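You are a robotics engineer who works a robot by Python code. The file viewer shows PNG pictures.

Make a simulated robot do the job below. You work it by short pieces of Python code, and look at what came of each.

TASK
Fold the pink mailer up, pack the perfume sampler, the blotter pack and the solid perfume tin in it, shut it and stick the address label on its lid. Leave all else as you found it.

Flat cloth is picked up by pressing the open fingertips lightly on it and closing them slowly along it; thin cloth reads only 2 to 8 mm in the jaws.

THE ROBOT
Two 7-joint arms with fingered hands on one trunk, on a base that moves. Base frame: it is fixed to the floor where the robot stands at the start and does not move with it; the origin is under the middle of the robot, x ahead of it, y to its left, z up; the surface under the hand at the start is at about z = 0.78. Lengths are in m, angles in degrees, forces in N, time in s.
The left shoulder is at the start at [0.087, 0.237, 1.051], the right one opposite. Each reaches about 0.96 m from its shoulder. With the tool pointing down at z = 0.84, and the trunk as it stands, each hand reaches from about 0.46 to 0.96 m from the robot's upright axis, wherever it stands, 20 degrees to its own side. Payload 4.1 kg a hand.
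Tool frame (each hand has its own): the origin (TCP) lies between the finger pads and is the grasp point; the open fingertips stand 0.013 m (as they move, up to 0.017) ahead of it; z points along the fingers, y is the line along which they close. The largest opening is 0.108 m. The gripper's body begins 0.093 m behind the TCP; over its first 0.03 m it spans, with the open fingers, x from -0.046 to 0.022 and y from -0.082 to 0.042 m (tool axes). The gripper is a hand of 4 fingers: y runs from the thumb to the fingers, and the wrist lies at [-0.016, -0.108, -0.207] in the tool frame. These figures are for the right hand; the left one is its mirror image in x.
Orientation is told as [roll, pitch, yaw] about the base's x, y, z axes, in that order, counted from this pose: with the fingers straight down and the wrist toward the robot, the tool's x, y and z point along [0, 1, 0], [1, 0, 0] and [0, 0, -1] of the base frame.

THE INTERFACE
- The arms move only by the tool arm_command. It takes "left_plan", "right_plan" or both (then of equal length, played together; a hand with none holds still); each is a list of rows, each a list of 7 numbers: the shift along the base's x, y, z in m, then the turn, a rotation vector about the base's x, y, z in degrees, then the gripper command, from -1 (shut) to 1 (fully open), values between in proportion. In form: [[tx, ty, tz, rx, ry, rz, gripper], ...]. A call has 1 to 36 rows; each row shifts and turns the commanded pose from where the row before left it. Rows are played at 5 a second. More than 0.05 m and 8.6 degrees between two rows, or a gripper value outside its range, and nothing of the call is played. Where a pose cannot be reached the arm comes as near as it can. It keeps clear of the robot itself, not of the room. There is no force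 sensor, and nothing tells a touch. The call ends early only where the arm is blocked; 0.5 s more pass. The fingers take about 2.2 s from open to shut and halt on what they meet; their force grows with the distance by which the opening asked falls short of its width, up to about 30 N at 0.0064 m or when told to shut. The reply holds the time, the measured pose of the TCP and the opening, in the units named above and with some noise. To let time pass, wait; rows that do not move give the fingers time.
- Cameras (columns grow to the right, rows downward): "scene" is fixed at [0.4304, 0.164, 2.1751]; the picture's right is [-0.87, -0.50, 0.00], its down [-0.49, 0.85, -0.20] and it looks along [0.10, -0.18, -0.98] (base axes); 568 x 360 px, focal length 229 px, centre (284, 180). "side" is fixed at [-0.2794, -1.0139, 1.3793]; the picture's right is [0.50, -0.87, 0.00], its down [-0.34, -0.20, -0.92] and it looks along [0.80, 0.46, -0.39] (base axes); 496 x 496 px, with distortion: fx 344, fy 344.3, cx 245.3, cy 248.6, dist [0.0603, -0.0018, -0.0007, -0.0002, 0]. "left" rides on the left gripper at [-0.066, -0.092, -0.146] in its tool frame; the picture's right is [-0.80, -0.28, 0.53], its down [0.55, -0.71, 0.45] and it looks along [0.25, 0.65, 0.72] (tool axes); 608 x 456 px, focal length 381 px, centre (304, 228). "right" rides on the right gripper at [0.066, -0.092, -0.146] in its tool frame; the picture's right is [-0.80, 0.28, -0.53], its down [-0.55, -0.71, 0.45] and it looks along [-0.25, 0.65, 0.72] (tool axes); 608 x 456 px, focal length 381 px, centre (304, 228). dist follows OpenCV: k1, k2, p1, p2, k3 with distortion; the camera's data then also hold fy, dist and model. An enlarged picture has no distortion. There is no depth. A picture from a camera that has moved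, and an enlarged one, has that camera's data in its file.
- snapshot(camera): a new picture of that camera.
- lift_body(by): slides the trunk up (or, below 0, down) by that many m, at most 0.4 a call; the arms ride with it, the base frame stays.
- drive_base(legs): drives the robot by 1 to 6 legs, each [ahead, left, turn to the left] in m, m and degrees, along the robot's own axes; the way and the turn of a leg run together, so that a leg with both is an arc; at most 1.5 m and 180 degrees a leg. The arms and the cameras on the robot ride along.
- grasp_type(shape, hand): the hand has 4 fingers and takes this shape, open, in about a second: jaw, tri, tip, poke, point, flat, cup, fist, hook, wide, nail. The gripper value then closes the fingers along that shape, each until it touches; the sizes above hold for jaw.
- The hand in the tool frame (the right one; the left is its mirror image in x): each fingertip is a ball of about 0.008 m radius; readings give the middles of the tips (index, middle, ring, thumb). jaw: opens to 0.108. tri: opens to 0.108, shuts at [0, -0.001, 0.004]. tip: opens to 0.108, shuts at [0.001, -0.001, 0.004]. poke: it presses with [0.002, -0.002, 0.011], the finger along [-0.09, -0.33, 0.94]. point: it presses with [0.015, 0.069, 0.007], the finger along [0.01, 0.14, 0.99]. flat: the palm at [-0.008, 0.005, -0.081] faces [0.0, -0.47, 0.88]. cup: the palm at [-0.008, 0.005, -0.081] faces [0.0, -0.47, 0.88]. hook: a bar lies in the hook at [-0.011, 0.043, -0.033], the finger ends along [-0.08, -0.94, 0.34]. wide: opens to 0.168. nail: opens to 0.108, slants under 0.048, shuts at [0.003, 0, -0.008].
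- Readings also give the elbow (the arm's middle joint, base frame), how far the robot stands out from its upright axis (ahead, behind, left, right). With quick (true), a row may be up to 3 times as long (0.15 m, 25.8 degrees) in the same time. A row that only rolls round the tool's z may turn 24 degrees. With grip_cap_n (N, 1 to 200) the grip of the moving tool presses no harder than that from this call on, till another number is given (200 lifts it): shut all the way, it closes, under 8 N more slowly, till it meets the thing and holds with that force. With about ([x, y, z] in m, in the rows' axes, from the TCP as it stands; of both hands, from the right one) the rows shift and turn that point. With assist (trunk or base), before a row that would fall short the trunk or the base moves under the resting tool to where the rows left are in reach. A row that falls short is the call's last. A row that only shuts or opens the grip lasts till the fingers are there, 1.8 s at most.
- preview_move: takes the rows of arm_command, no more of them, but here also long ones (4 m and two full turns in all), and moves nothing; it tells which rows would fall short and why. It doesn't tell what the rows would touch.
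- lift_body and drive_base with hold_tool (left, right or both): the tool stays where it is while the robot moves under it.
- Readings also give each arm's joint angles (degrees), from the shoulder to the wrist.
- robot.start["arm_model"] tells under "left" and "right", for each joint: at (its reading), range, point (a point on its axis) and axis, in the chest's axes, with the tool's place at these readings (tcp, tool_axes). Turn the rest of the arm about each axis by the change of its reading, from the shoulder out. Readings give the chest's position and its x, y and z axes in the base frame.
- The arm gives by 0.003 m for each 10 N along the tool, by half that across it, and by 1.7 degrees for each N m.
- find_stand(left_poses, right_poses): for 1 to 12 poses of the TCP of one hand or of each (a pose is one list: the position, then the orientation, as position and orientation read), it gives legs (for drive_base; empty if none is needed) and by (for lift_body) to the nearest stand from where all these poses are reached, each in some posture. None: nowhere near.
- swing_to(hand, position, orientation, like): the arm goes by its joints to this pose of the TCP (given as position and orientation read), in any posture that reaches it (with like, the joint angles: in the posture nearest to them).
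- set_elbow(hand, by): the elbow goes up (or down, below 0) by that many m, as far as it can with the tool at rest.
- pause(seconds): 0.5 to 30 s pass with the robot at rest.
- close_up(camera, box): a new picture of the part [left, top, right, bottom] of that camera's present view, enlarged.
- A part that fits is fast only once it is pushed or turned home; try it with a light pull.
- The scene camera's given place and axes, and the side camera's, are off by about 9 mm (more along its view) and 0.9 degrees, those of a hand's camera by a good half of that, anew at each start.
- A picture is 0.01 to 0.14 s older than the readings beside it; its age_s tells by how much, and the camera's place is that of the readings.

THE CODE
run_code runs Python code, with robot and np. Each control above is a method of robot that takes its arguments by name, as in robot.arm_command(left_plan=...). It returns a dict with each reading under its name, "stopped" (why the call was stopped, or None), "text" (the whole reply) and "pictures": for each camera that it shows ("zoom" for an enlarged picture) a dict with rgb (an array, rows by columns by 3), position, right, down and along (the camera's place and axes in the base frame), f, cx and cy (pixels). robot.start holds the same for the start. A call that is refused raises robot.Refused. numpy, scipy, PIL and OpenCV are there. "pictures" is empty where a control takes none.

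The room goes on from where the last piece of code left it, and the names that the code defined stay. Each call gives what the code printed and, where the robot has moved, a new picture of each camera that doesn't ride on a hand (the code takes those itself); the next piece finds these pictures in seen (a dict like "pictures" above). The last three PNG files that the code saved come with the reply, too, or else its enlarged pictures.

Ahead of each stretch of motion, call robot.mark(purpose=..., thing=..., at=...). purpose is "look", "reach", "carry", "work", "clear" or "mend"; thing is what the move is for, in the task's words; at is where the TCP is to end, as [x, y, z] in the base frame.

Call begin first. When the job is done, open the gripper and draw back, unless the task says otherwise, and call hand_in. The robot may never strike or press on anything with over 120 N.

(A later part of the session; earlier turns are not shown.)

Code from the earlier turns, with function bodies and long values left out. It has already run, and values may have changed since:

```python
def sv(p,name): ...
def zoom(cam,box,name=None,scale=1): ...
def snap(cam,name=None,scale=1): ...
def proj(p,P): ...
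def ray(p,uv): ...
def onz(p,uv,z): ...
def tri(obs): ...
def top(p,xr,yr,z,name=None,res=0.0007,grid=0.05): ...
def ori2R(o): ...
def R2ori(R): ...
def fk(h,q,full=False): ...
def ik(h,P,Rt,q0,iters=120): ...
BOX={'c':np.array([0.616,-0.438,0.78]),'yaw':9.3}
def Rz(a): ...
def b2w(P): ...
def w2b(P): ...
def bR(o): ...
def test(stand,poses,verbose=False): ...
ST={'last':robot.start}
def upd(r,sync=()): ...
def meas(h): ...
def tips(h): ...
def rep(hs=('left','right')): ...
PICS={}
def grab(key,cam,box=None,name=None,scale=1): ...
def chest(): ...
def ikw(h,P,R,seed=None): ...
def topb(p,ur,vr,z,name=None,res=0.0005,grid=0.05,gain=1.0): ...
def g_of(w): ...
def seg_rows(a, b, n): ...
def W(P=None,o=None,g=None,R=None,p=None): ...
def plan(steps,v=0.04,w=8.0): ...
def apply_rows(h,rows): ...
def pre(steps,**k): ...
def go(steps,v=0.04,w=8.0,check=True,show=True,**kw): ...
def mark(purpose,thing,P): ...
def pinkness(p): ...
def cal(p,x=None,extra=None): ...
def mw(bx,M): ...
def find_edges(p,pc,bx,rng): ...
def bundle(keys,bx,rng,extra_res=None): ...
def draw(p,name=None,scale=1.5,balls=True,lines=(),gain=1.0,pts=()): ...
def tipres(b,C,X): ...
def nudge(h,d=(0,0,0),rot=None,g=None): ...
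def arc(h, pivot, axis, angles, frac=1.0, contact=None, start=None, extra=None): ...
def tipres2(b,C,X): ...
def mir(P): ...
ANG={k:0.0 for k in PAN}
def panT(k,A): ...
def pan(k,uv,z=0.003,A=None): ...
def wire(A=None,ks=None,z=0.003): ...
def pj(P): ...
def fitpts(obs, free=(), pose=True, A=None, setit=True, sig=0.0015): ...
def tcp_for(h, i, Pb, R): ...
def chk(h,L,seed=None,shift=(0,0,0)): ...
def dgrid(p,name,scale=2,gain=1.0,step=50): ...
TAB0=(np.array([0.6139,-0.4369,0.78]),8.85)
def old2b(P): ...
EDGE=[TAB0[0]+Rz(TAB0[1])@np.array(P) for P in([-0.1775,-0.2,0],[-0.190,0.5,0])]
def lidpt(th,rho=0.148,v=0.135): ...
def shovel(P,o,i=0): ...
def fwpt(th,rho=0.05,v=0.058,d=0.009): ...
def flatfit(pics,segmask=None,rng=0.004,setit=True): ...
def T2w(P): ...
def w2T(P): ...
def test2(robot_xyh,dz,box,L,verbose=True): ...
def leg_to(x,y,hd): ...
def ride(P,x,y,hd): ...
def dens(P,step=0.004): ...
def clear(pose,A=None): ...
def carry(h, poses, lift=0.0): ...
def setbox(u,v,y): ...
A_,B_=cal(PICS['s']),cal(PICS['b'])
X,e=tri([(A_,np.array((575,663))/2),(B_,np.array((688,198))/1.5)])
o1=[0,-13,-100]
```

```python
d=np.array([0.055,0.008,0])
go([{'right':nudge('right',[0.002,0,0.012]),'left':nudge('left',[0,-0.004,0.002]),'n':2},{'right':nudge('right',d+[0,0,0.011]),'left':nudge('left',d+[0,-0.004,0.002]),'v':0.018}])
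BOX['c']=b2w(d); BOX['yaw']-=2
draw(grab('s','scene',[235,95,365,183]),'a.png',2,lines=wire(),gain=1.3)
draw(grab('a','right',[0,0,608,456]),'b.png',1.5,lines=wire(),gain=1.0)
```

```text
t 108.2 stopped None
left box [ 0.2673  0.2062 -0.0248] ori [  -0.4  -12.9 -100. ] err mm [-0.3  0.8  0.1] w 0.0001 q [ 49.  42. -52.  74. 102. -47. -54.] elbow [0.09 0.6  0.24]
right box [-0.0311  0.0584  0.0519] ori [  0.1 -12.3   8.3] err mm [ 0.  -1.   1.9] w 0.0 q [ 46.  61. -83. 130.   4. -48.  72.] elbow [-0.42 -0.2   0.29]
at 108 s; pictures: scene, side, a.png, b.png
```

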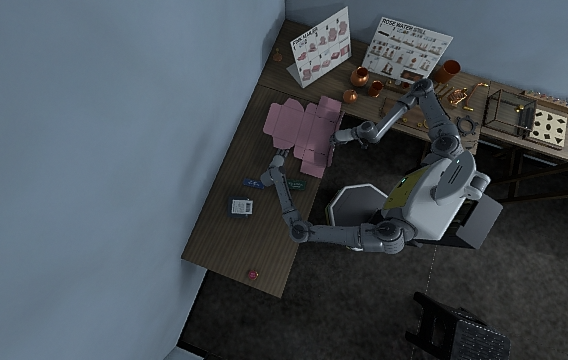

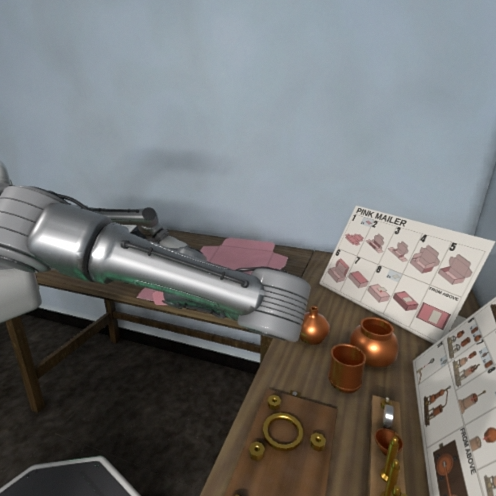

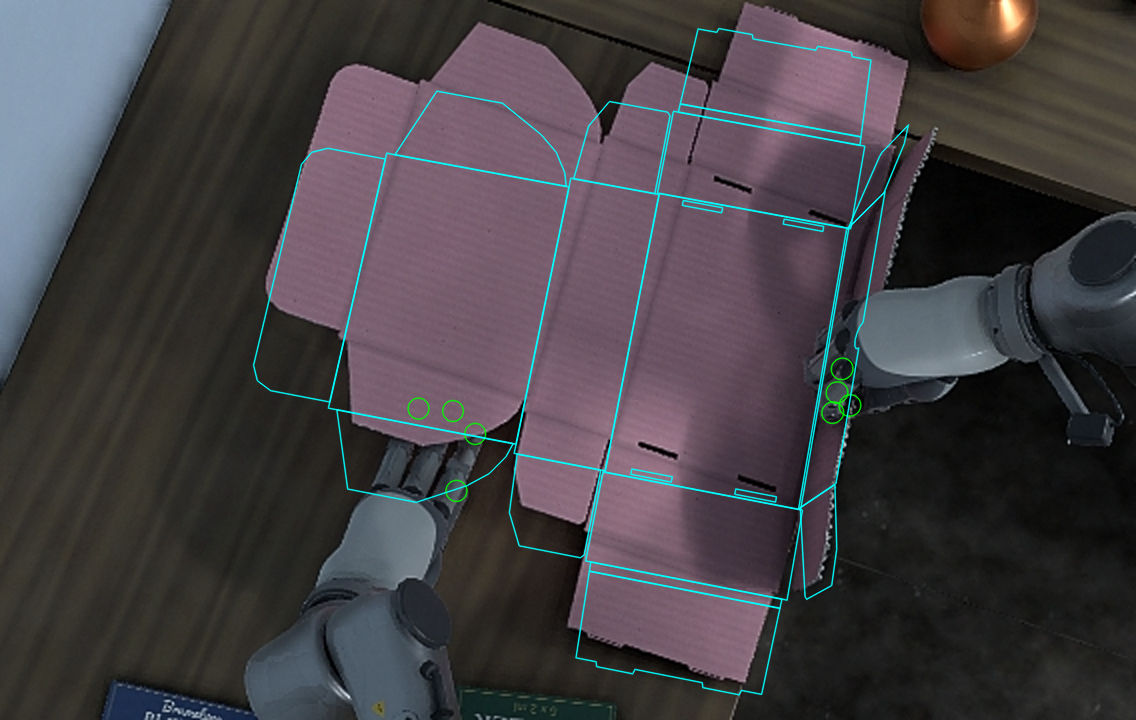

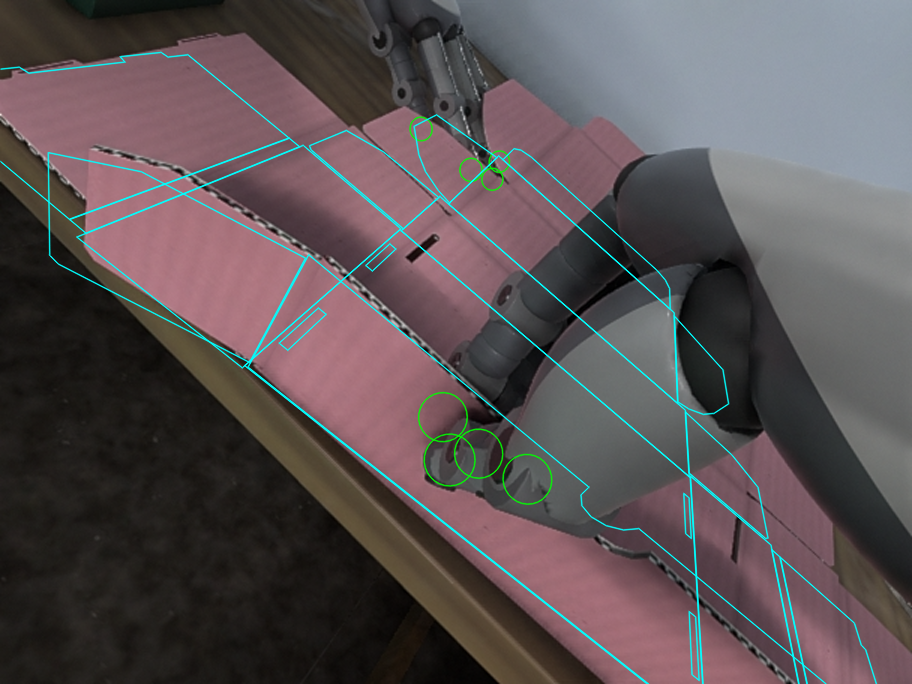

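```python
fitpts([('s','floor',(0.041,0.1155),0.018,(658,451),2),('s','floor',(-0.041,0.1155),0.008,(757,484),2),('s','floor',(0.041,-0.1155),0.018,(733,185),2),('s','floor',(-0.041,-0.1155),0.008,(827,218),2)])
print(w2T(BOX['c']),BOX['yaw']-TAB0[1],'edge',w2b(EDGE)); rep(); print(w2b(tips('left')))
o1=[0,-21,-97]; tp=w2b(tips('left')[1])
rb=ST['last']['robot x, y, heading']; o2=[0,0,-140]; o3=[0,25,-140]
for dy in(0,10):
    print(test2(rb,0.15,(*w2T(BOX['c'])[:2],BOX['yaw']-TAB0[1]+dy),[('right',(-0.038,0.035,0.014),(-20,0,90)),('left',shovel([0.2,0.09,0.034],o1,1),o1),('left',shovel([0.16,0.08,0.06],[0,-10,-120],1),[0,-10,-120]),('left',shovel([0.125,0.07,0.05],o2,1),o2),('left',shovel([0.085,0.06,0.06],o2,1),o2),('left',shovel([0.035,0.06,0.047],o3,1),o3)]))
```

```text
shift mm (u,v) [ -9.1 -11.3] yaw -4.69 {} res mm [-0.9 -0.1  0.7 -0.6 -1.4  0.7  1.6  0. ]
[-0.093 -0.009  0.   ] 4.979540195441027 edge [[-0.1008 -0.183   0.    ]
 [-0.0525  0.5155  0.    ]]
t 108.2 stopped None
left box [ 0.1959  0.2336 -0.0248] ori [ -0.4 -12.9 -93.3] err mm [-0.4  0.8  0.1] w 0.0001 q [ 49.  42. -52.  74. 102. -47. -54.] elbow [-0.02  0.61  0.24]
right box [-0.0833  0.052   0.0519] ori [  0.1 -12.3  15. ] err mm [ 0.1 -1.   1.9] w 0.0 q [ 46.  61. -83. 130.   4. -48.  72.] elbow [-0.44 -0.25  0.29]
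[[0.1783 0.1412 0.0202]
 [0.2001 0.1273 0.018 ]
 [0.2256 0.1345 0.023 ]
 [0.1798 0.188  0.0163]]
right [-0.038  0.035  0.014] (-20, 0, 90) [ 43.  50. -56. 110.  84. -53. -63.] err 0.0000 0.0 margin 34 elbowT [-0.48 -0.26  0.25]
left [ 0.201  0.189 -0.025] [0, -21, -97] [ 45.  24. -25.  57.  92. -64. -69.] err 0.0000 0.0 margin 47 elbowT [-0.19  0.51  0.19]
left [0.205 0.179 0.021] [0, -10, -120] [ 68.  16. -30.  22.  91. -84. -92.] err 0.0007 0.1 margin 20 elbowT [-0.15  0.4   0.31]
left [0.205 0.151 0.03 ] [0, 0, -140] [  76.    9.  -43.   14.   91.  -91. -105.] err 0.0296 1.3 margin 11 elbowT [-0.16  0.34  0.34]
left [0.165 0.141 0.04 ] [0, 0, -140] [ 73.  12. -46.  25.  95. -90. -97.] err 0.0002 0.0 margin 23 elbowT [-0.15  0.36  0.33]
left [0.113 0.14  0.077] [0, 25, -140] [ 77.  27. -76.  76.  93. -76. -57.] err 0.0000 0.0 margin 39 elbowT [-0.12  0.44  0.37]
 34   47   20   11!  23   39 
right [-0.038  0.035  0.014] (-20, 0, 90) [ 44.  49. -54. 106.  92. -60. -78.] err 0.0000 0.0 margin 37 elbowT [-0.47 -0.26  0.25]
left [ 0.201  0.189 -0.025] [0, -21, -97] [ 35.  35. -35.  82.  87. -47. -48.] err 0.0000 0.0 margin 58 elbowT [-0.23  0.6   0.17]
left [0.205 0.179 0.021] [0, -10, -120] [ 51.  33. -39.  69.  96. -70. -63.] err 0.0000 0.0 margin 44 elbowT [-0.17  0.55  0.24]
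left [0.205 0.151 0.03 ] [0, 0, -140] [ 65.  25. -51.  50.  99. -82. -81.] err 0.0000 0.0 margin 33 elbowT [-0.14  0.46  0.3 ]
left [0.165 0.141 0.04 ] [0, 0, -140] [ 63.  29. -54.  64. 100. -78. -71.] err 0.0000 0.0 margin 37 elbowT [-0.14  0.49  0.29]
left [0.113 0.14  0.077] [0, 25, -140] [ 76.  32. -77.  86.  90. -73. -41.] err 0.0000 0.0 margin 42 elbowT [-0.12  0.47  0.37]
 37   58   44   33   37   42
at 108 s; pictures: none, as the robot has not moved
```

```python
o1=[0,-31,-90]
steps=[{'left':W(shovel([0.2,0.122,0.04],[0,-22,-92],1),[0,-22,-92])},{'left':W(shovel([0.198,0.12,0.058],o1,1),o1)},
       {'right':nudge('right',[0,0.004,0.0005],rot=[0,0,15]),'n':4}]
if pre(steps):
    go(steps); print(w2b(tips('left')))
    draw(grab('s','scene',[235,95,365,183]),'a.png',2,lines=wire(),gain=1.3)
    draw(grab('a','right',[0,0,608,456]),'b.png',1.5,lines=wire(),gain=1.0)
```

```text
8 rows; every row is in reach
t 111.1 stopped None
left box [ 0.1879  0.2085 -0.0186] ori [ -0.4 -30.7 -90.1] err mm [ 0.8  1.5 -1.1] w 0.0001 q [ 41.  38. -40.  72. 115. -44. -70.] elbow [-0.05  0.62  0.2 ]
right box [-0.0834  0.056   0.0519] ori [ -0.1 -12.1  30.3] err mm [-0.  -0.9  1.4] w 0.0 q [ 53.  64. -89. 127.  11. -30.  62.] elbow [-0.43 -0.26  0.33]
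[[0.1757 0.1349 0.0488]
 [0.198  0.1207 0.0545]
 [0.223  0.1309 0.057 ]
 [0.1743 0.1768 0.0348]]
at 111 s; pictures: scene, side, a.png, b.png
```

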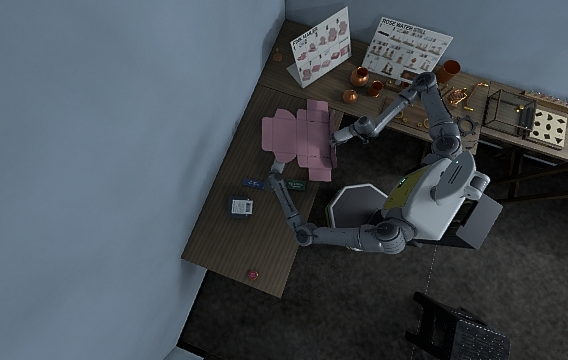

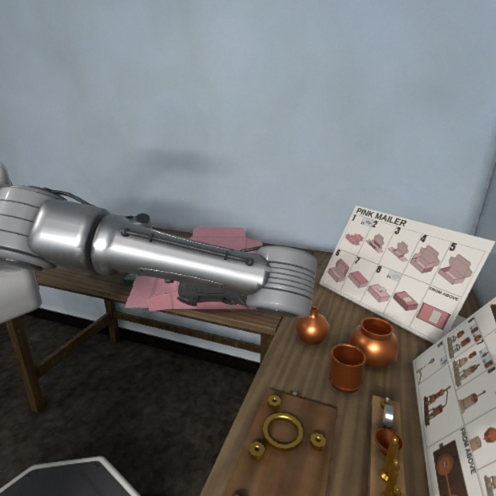

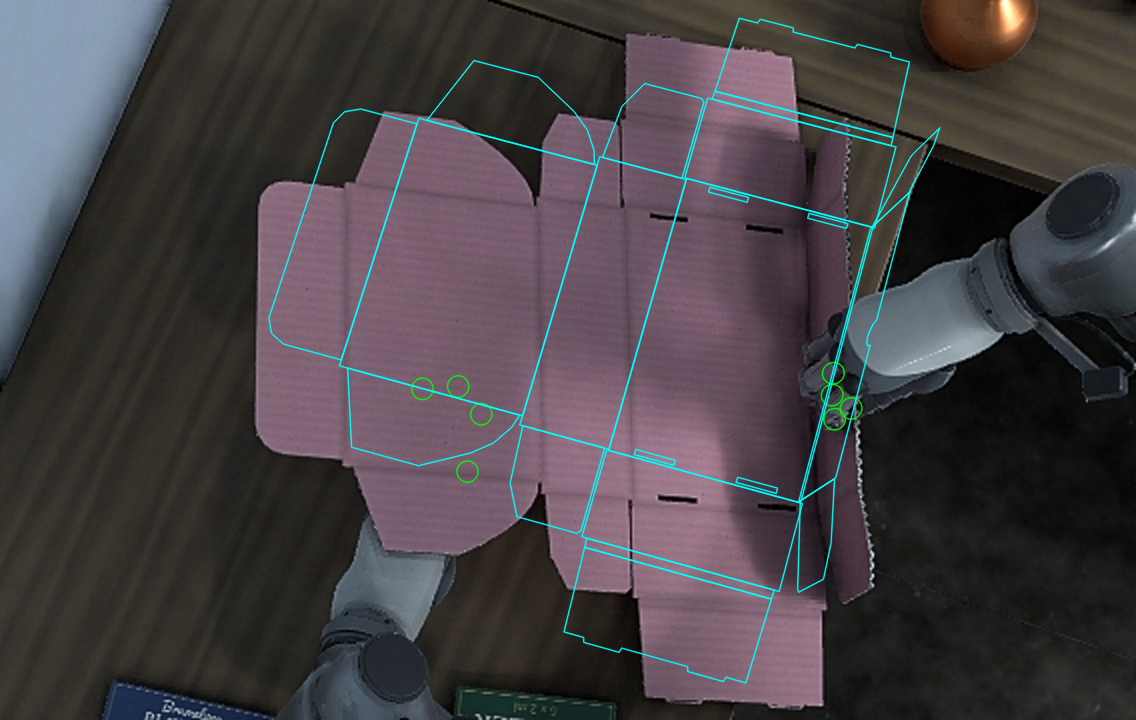

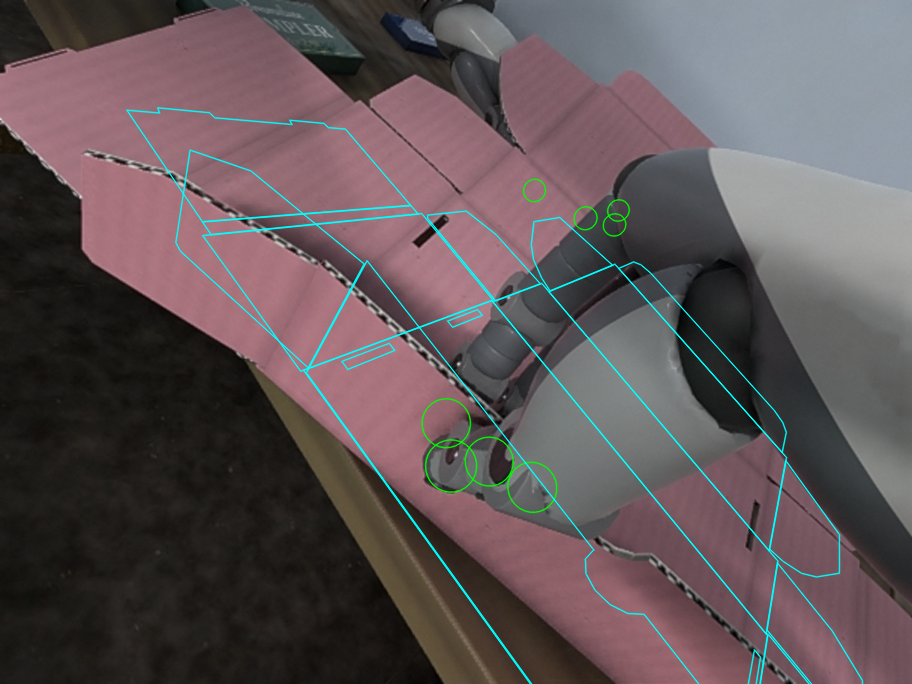

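```python
fitpts([('s','floor',(0.041,0.1155),0.029,(678,498),2),('s','floor',(-0.041,0.1155),0.011,(777,507),2),('s','floor',(0.041,-0.1155),0.029,(668,217),2),('s','floor',(-0.041,-0.1155),0.011,(764,229),2)])
print(w2T(BOX['c']),BOX['yaw']-TAB0[1],'edge',w2b(EDGE)); rep(); print(w2b(tips('left')))
mark('reach','pink mailer',[-0.038,0.035,0.018])
go([{'right':{'g':g_of(0.035)}}],show=False)
oh=[-20,0,90]
steps=[{'right':nudge('right',[-0.008,0,0.05],rot=[0,0,4])},{'right':W([-0.05,0.042,0.105],[-12,-6,55],-0.7)},{'right':W([-0.04,0.035,0.07],[-18,-1,86],-1.0)},{'right':W([-0.038,0.035,0.04],oh,-1.0),'n':2}]
if pre(steps):
    go(steps)
    draw(grab('s','scene',[235,95,365,183]),'a.png',2,lines=wire(),gain=1.3)
    draw(grab('a','right',[0,0,608,456]),'b.png',1.5,lines=wire(),gain=1.0)
```

```text
shift mm (u,v) [11.3 30.4] yaw 16.52 {} res mm [-2.1  0.8  1.5 -1.  -1.5  1.   2.  -0.8]
[-0.0844  0.0223  0.    ] 21.498288786968992 edge [[-0.1681 -0.1727  0.    ]
 [ 0.0768  0.4832  0.    ]]
t 111.1 stopped None
left box [ 0.22    0.1205 -0.0186] ori [  -0.4  -30.7 -106.6] err mm [ 1.2  1.2 -1.1] w 0.0001 q [ 41.  38. -40.  72. 115. -44. -70.] elbow [0.11 0.58 0.2 ]
right box [-0.0835  0.0515  0.0519] ori [ -0.1 -12.1  13.8] err mm [-0.3 -0.9  1.4] w 0.0 q [ 53.  64. -89. 127.  11. -30.  62.] elbow [-0.51 -0.16  0.33]
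[[0.1873 0.0535 0.0488]
 [0.2047 0.0334 0.0545]
 [0.2315 0.0361 0.057 ]
 [0.198  0.094  0.0348]]
13 rows; every row is in reach
t 116.4 stopped None
right box [-0.0367  0.034   0.0401] ori [-19.8  -0.3  89.9] err mm [ 1.3 -1.   0.1] w 0.0 q [  96.   46. -137.   99.   14.   28.   19.] elbow [-0.32 -0.12  0.49]
at 116 s; pictures: scene, side, a.png, b.png
```

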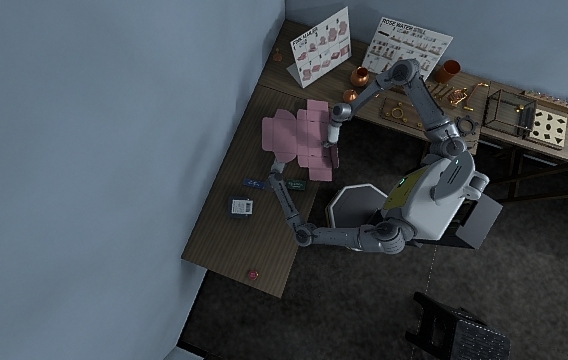

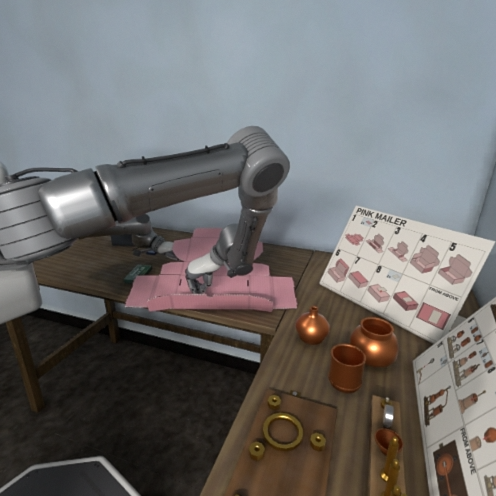

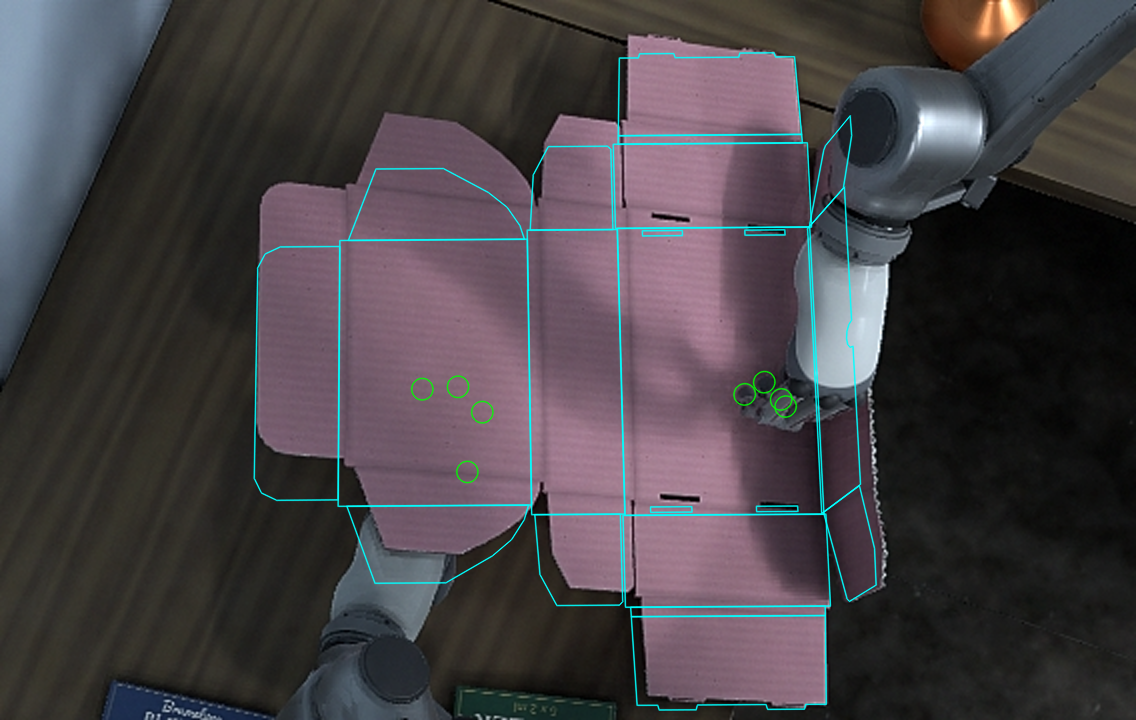

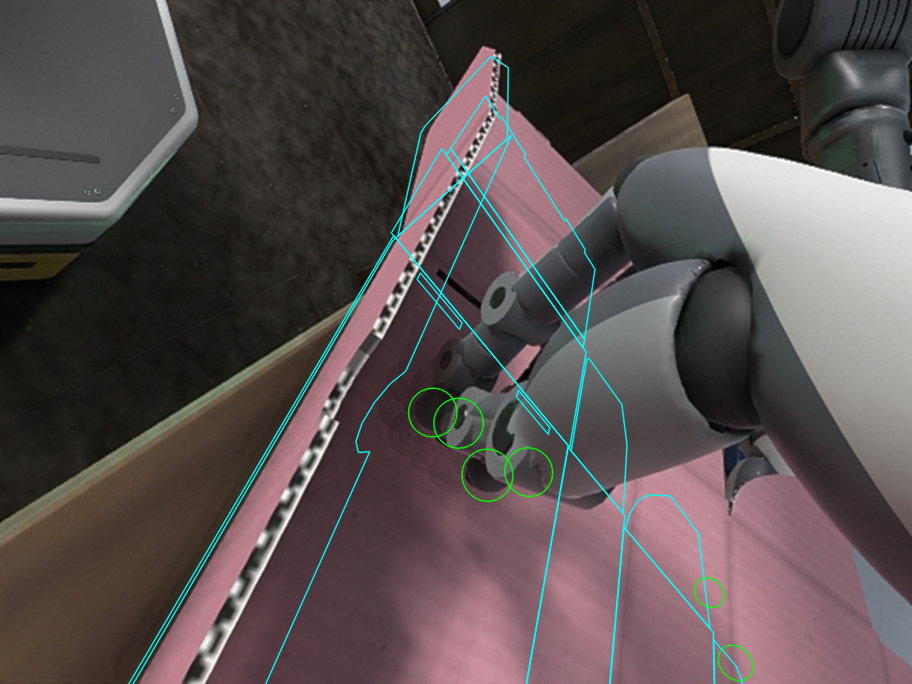

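```python
go([{'right':W([-0.039,0.036,0.02],oh),'n':2},{'right':W([-0.039,0.036,0.009],oh),'n':3}])
print(w2b(tips('right')))
grab('s','scene',[235,95,365,183]); flatfit([PICS['s']],lambda m:abs(m[0])<0.078,rng=0.008)
ANG['back']=20; ANG['lid']=5
draw(PICS['s'],'a.png',2,lines=wire(),gain=1.3)
draw(grab('c2','side',[120,200,300,330]),'c.png',2,lines=wire(),balls=True)
```

```text
t 117.9 stopped None
right box [-0.0376  0.0371  0.0207] ori [-19.6  -0.6  90.1] err mm [ 1.4  1.1 11.7] w 0.0 q [  92.   45. -136.   96.   14.   28.   17.] elbow [-0.32 -0.12  0.47]
[[-0.0451  0.0448  0.0122]
 [-0.0282  0.0313  0.0261]
 [-0.0124  0.0422  0.0294]
 [-0.0403  0.0412  0.0198]]
n 88 shift mm [1.1 0.3] dyaw -0.11 med 0.3
at 118 s; pictures: scene, side, a.png, c.png
```

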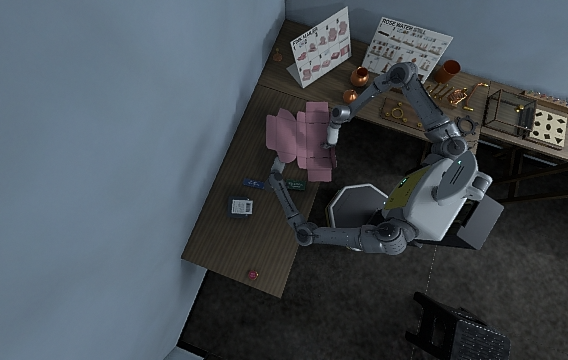

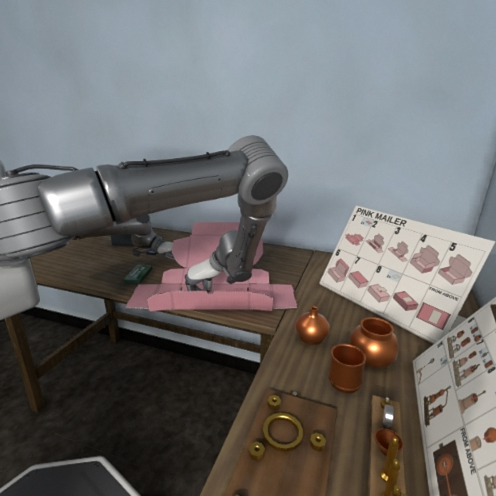

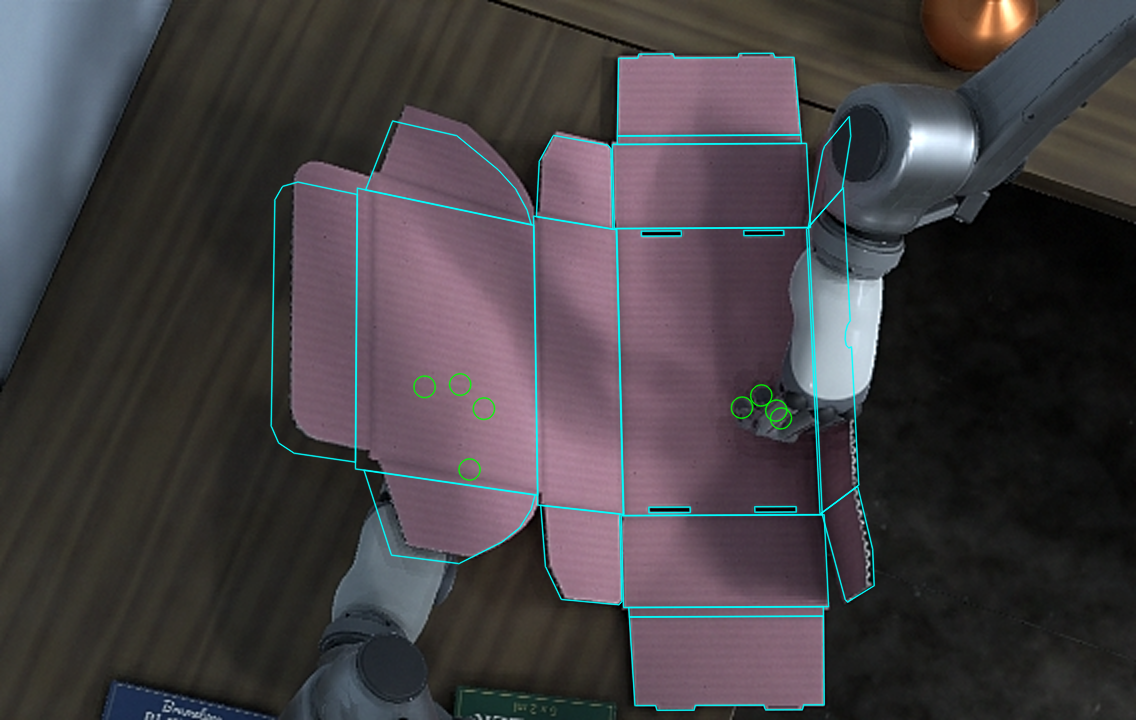

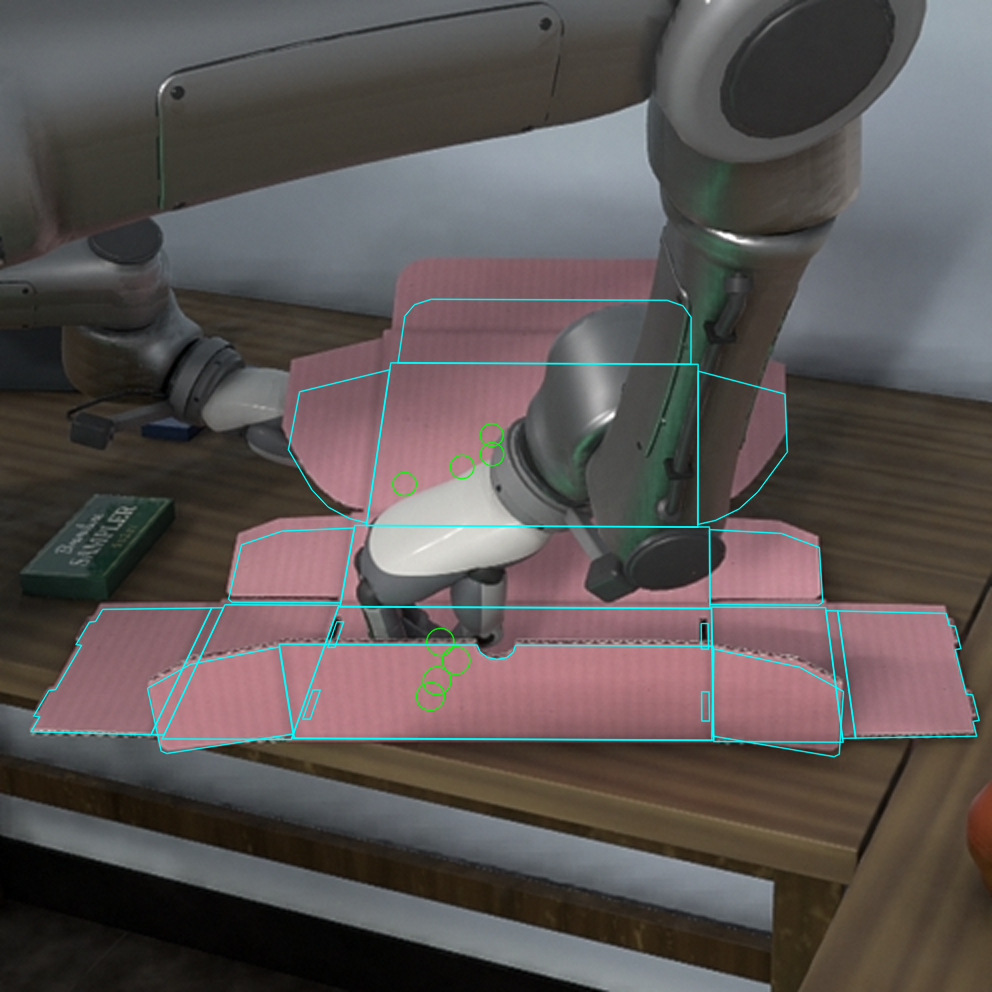

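```python
upd(ST['last'],('left',))
def bwpt(th,rho=0.062,v=0.075,d=0.0095):
    t=np.radians(th); return [0.0766+rho*np.cos(t)+d*np.sin(t),v,0.0015+rho*np.sin(t)-d*np.cos(t)]
mark('work','pink mailer',shovel(bwpt(138),[0,20,-148]))
L=[(36,0.113,0.06,-25,-113),(48,0.096,0.066,-18,-122),(62,0.078,0.07,-11,-132),(78,0.066,0.072,-5,-141),(95,0.061,0.072,0,-147)]
steps=[{'left':W(shovel(bwpt(t,r_,v_),[0,pp,yy]),[0,pp,yy]),'v':0.02} for t,r_,v_,pp,yy in L]
if pre(steps):
    go(steps); print(w2b(tips('left')))
    ANG['back']=92; ANG['lid']=12
    grab('s','scene',[245,95,375,183]); flatfit([PICS['s']],lambda m:abs(m[0])<0.078,rng=0.008)
    draw(PICS['s'],'a.png',2,lines=wire(),gain=1.3)
    draw(grab('c2','side',[120,170,300,330]),'c.png',2,lines=wire(),balls=True)
```

```text
9 rows; every row is in reach
t 120.3 stopped None
left box [0.1735 0.1164 0.0434] ori [  -0.1   -0.6 -146.4] err mm [1.4 0.2 2.3] w 0.0001 q [ 63.  34. -57.  69. 104. -75. -71.] elbow [0.14 0.48 0.3 ]
[[0.0784 0.0699 0.0729]
 [0.0853 0.0456 0.0627]
 [0.1054 0.029  0.0701]
 [0.1208 0.0978 0.0736]]
n 64 shift mm [0.3 0.7] dyaw 0.06 med 0.19
at 120 s; pictures: scene, side, a.png, c.png
```

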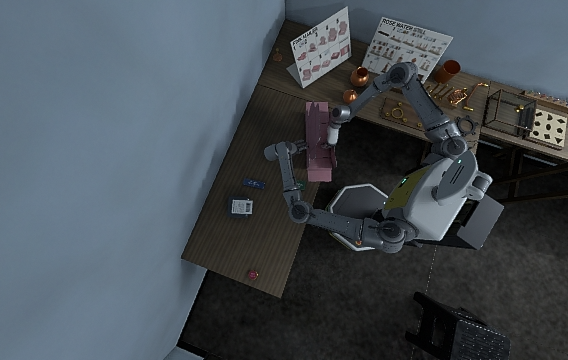

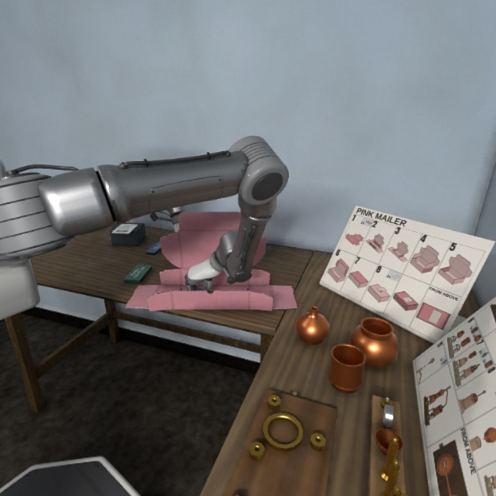

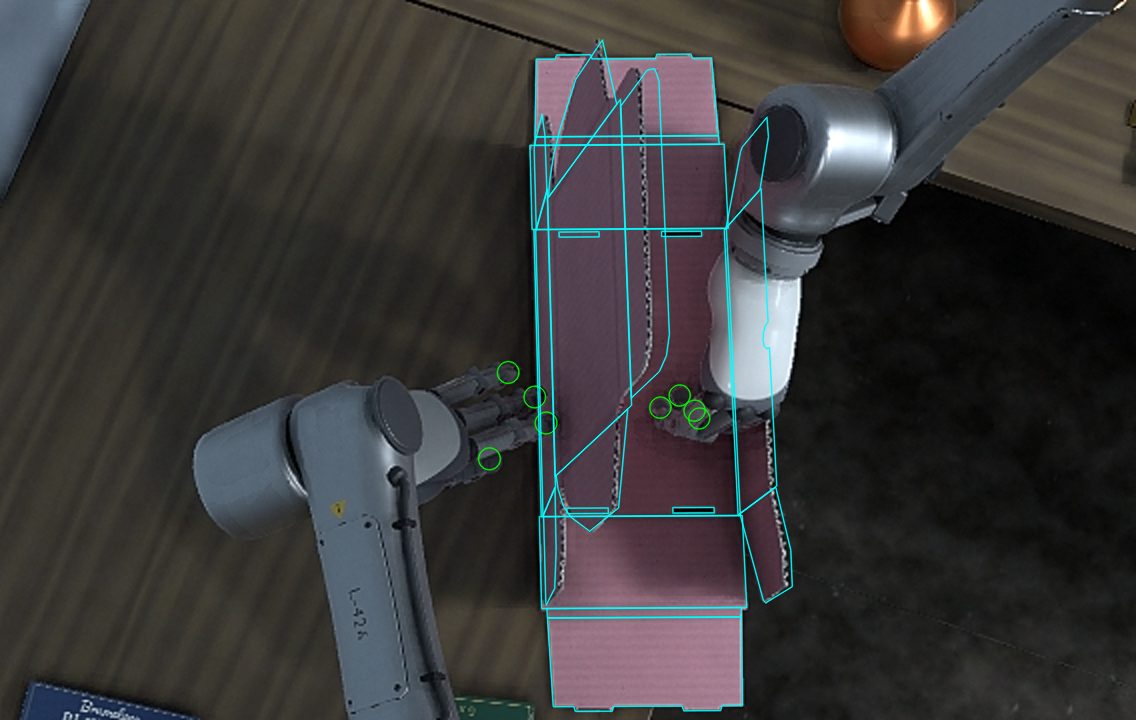

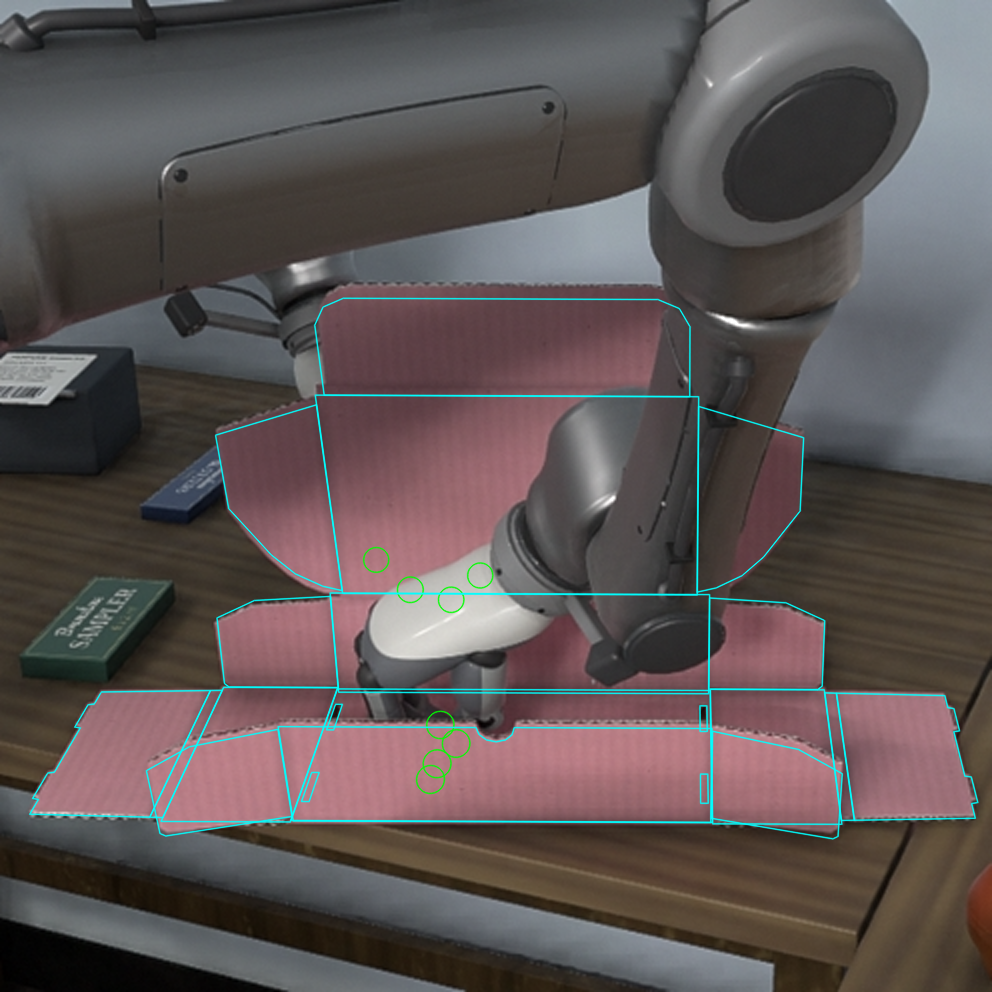

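```python
L=[(110,0.057,0.072,5,-148),(124,0.056,0.072,11,-149)]
go([{'left':W(shovel(bwpt(t,r_,v_),[0,pp,yy]),[0,pp,yy]),'v':0.02} for t,r_,v_,pp,yy in L]); rep(('right',)); print(w2b(tips('left')))
ANG['back']=122; ANG['lid']=-5
grab('s','scene',[245,95,375,183])
draw(PICS['s'],'a.png',2,lines=wire(),gain=1.3)
draw(grab('c2','side',[120,170,300,330]),'c.png',2,lines=wire(),balls=True)
draw(grab('b','left',[0,0,608,456]),'b.png',1.5,lines=wire(),gain=1.3)
```

```text
t 121.3 stopped None
left box [0.1477 0.1131 0.0544] ori [   0.5   10.  -148.6] err mm [-0.2 -1.1  3.6] w 0.0001 q [ 66.  35. -63.  80.  96. -74. -60.] elbow [0.14 0.48 0.32]
t 121.3 stopped None
right box [-0.0391  0.0359  0.0205] ori [-19.7  -0.6  90.1] err mm [ 1.2  1.  11.5] w 0.0 q [  92.   45. -136.   96.   14.   28.   17.] elbow [-0.32 -0.12  0.47]
[[0.048  0.0684 0.0631]
 [0.0554 0.0449 0.0527]
 [0.0735 0.0269 0.0617]
 [0.0903 0.0943 0.074 ]]
at 121 s; pictures: scene, side, a.png, c.png, b.png
```

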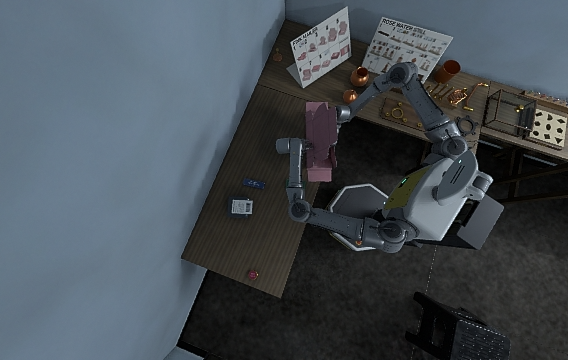

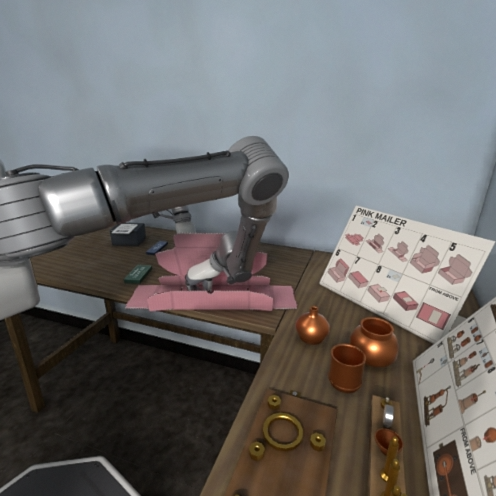

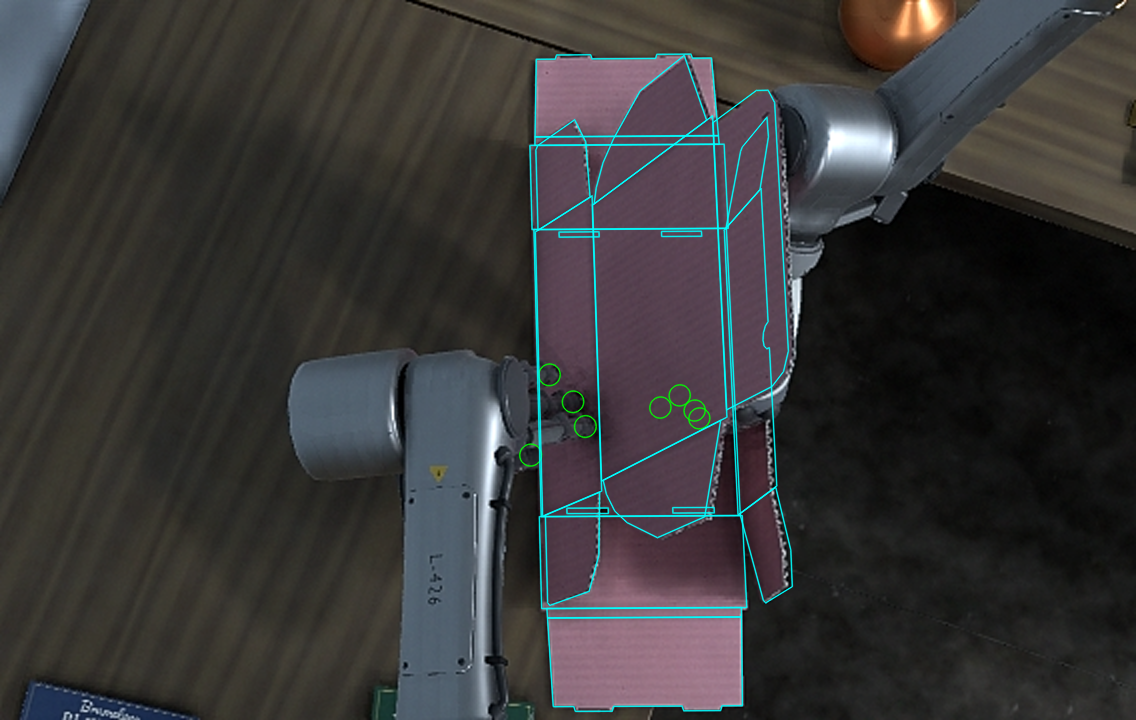

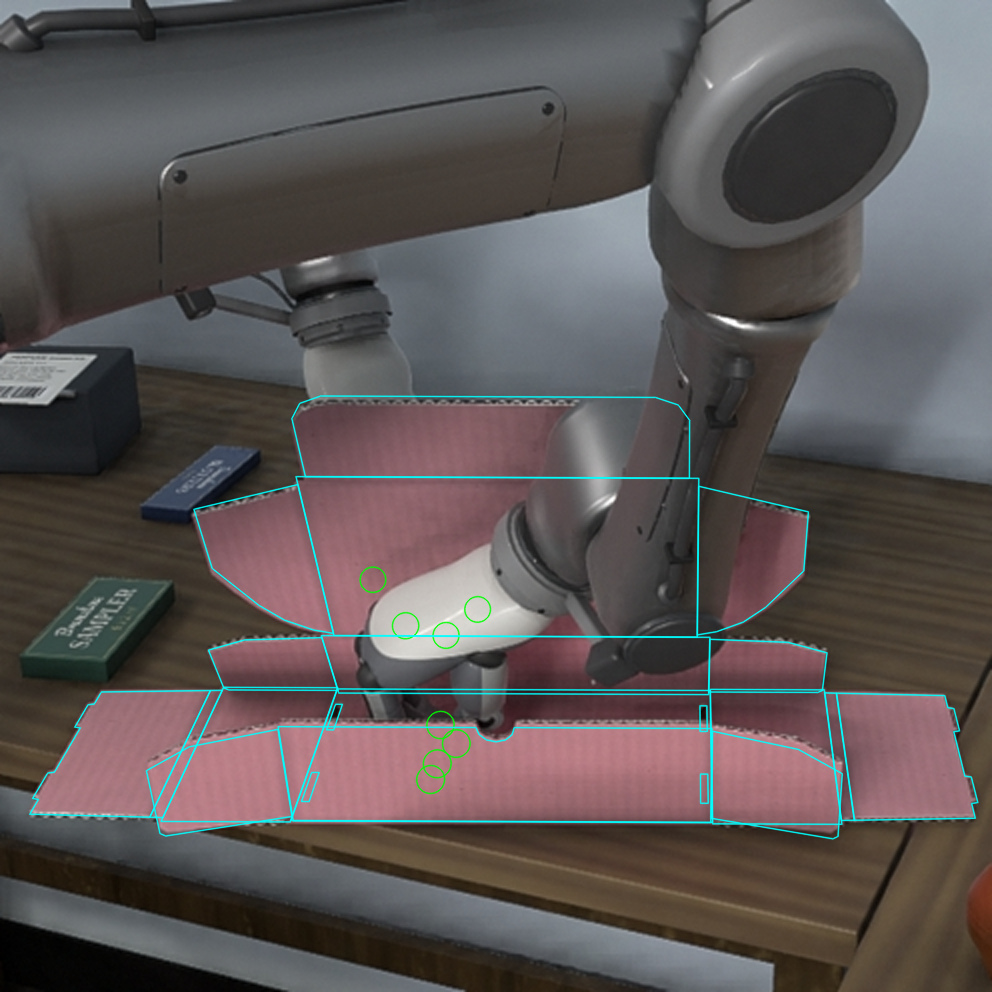

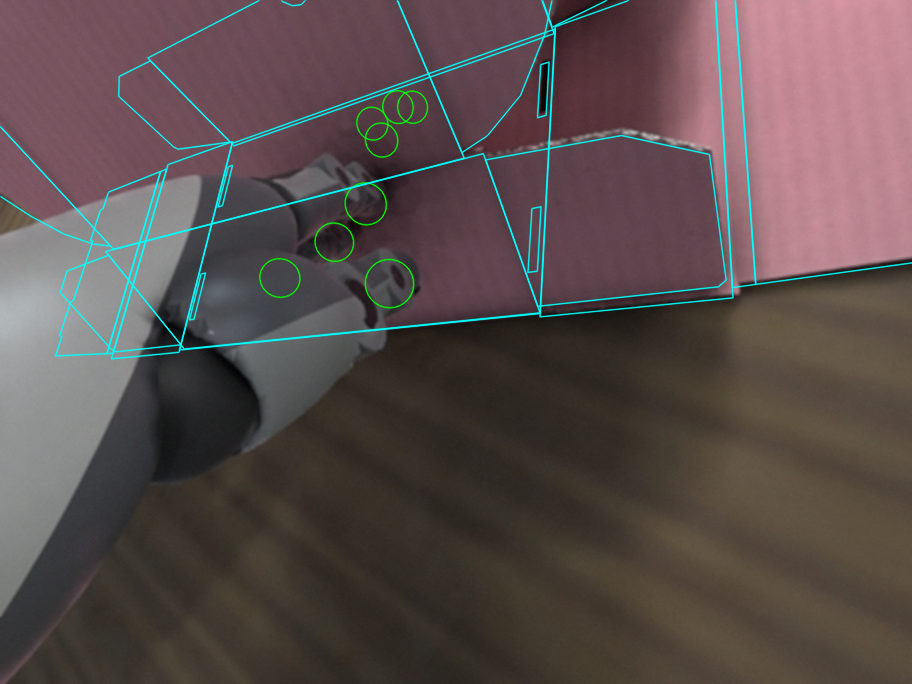

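```python
L=[(136,0.055,0.072,17,-150),(148,0.054,0.072,22,-150)]
go([{'left':W(shovel(bwpt(t,r_,v_,0.008),[0,pp,yy]),[0,pp,yy]),'v':0.008} for t,r_,v_,pp,yy in L]); rep(('right',)); print(w2b(tips('left')))
ANG['back']=140; ANG['lid']=-27
grab('s','scene',[245,95,375,183])
draw(PICS['s'],'a.png',2,lines=wire(),gain=1.3)
draw(grab('c2','side',[120,170,300,330]),'c.png',2,lines=wire(),balls=True)
draw(grab('b','left',[0,0,608,456]),'b.png',1.5,lines=wire(),gain=1.3)
```

```text
t 122.6 stopped None
left box [0.1325 0.1122 0.0631] ori [   1.    19.4 -149.1] err mm [3.2 0.4 8.9] w 0.1037 q [ 69.  34. -68.  86.  88. -75. -50.] elbow [0.14 0.46 0.33]
t 122.6 stopped None
right box [-0.0392  0.036   0.0205] ori [-19.7  -0.5  90.1] err mm [ 1.2  1.1 11.5] w 0.0 q [  92.   45. -136.   96.   14.   28.   17.] elbow [-0.32 -0.12  0.47]
[[0.0347 0.0699 0.0531]
 [0.042  0.044  0.0464]
 [0.0576 0.027  0.0529]
 [0.0727 0.093  0.0727]]
at 123 s; pictures: scene, side, a.png, c.png, b.png
```

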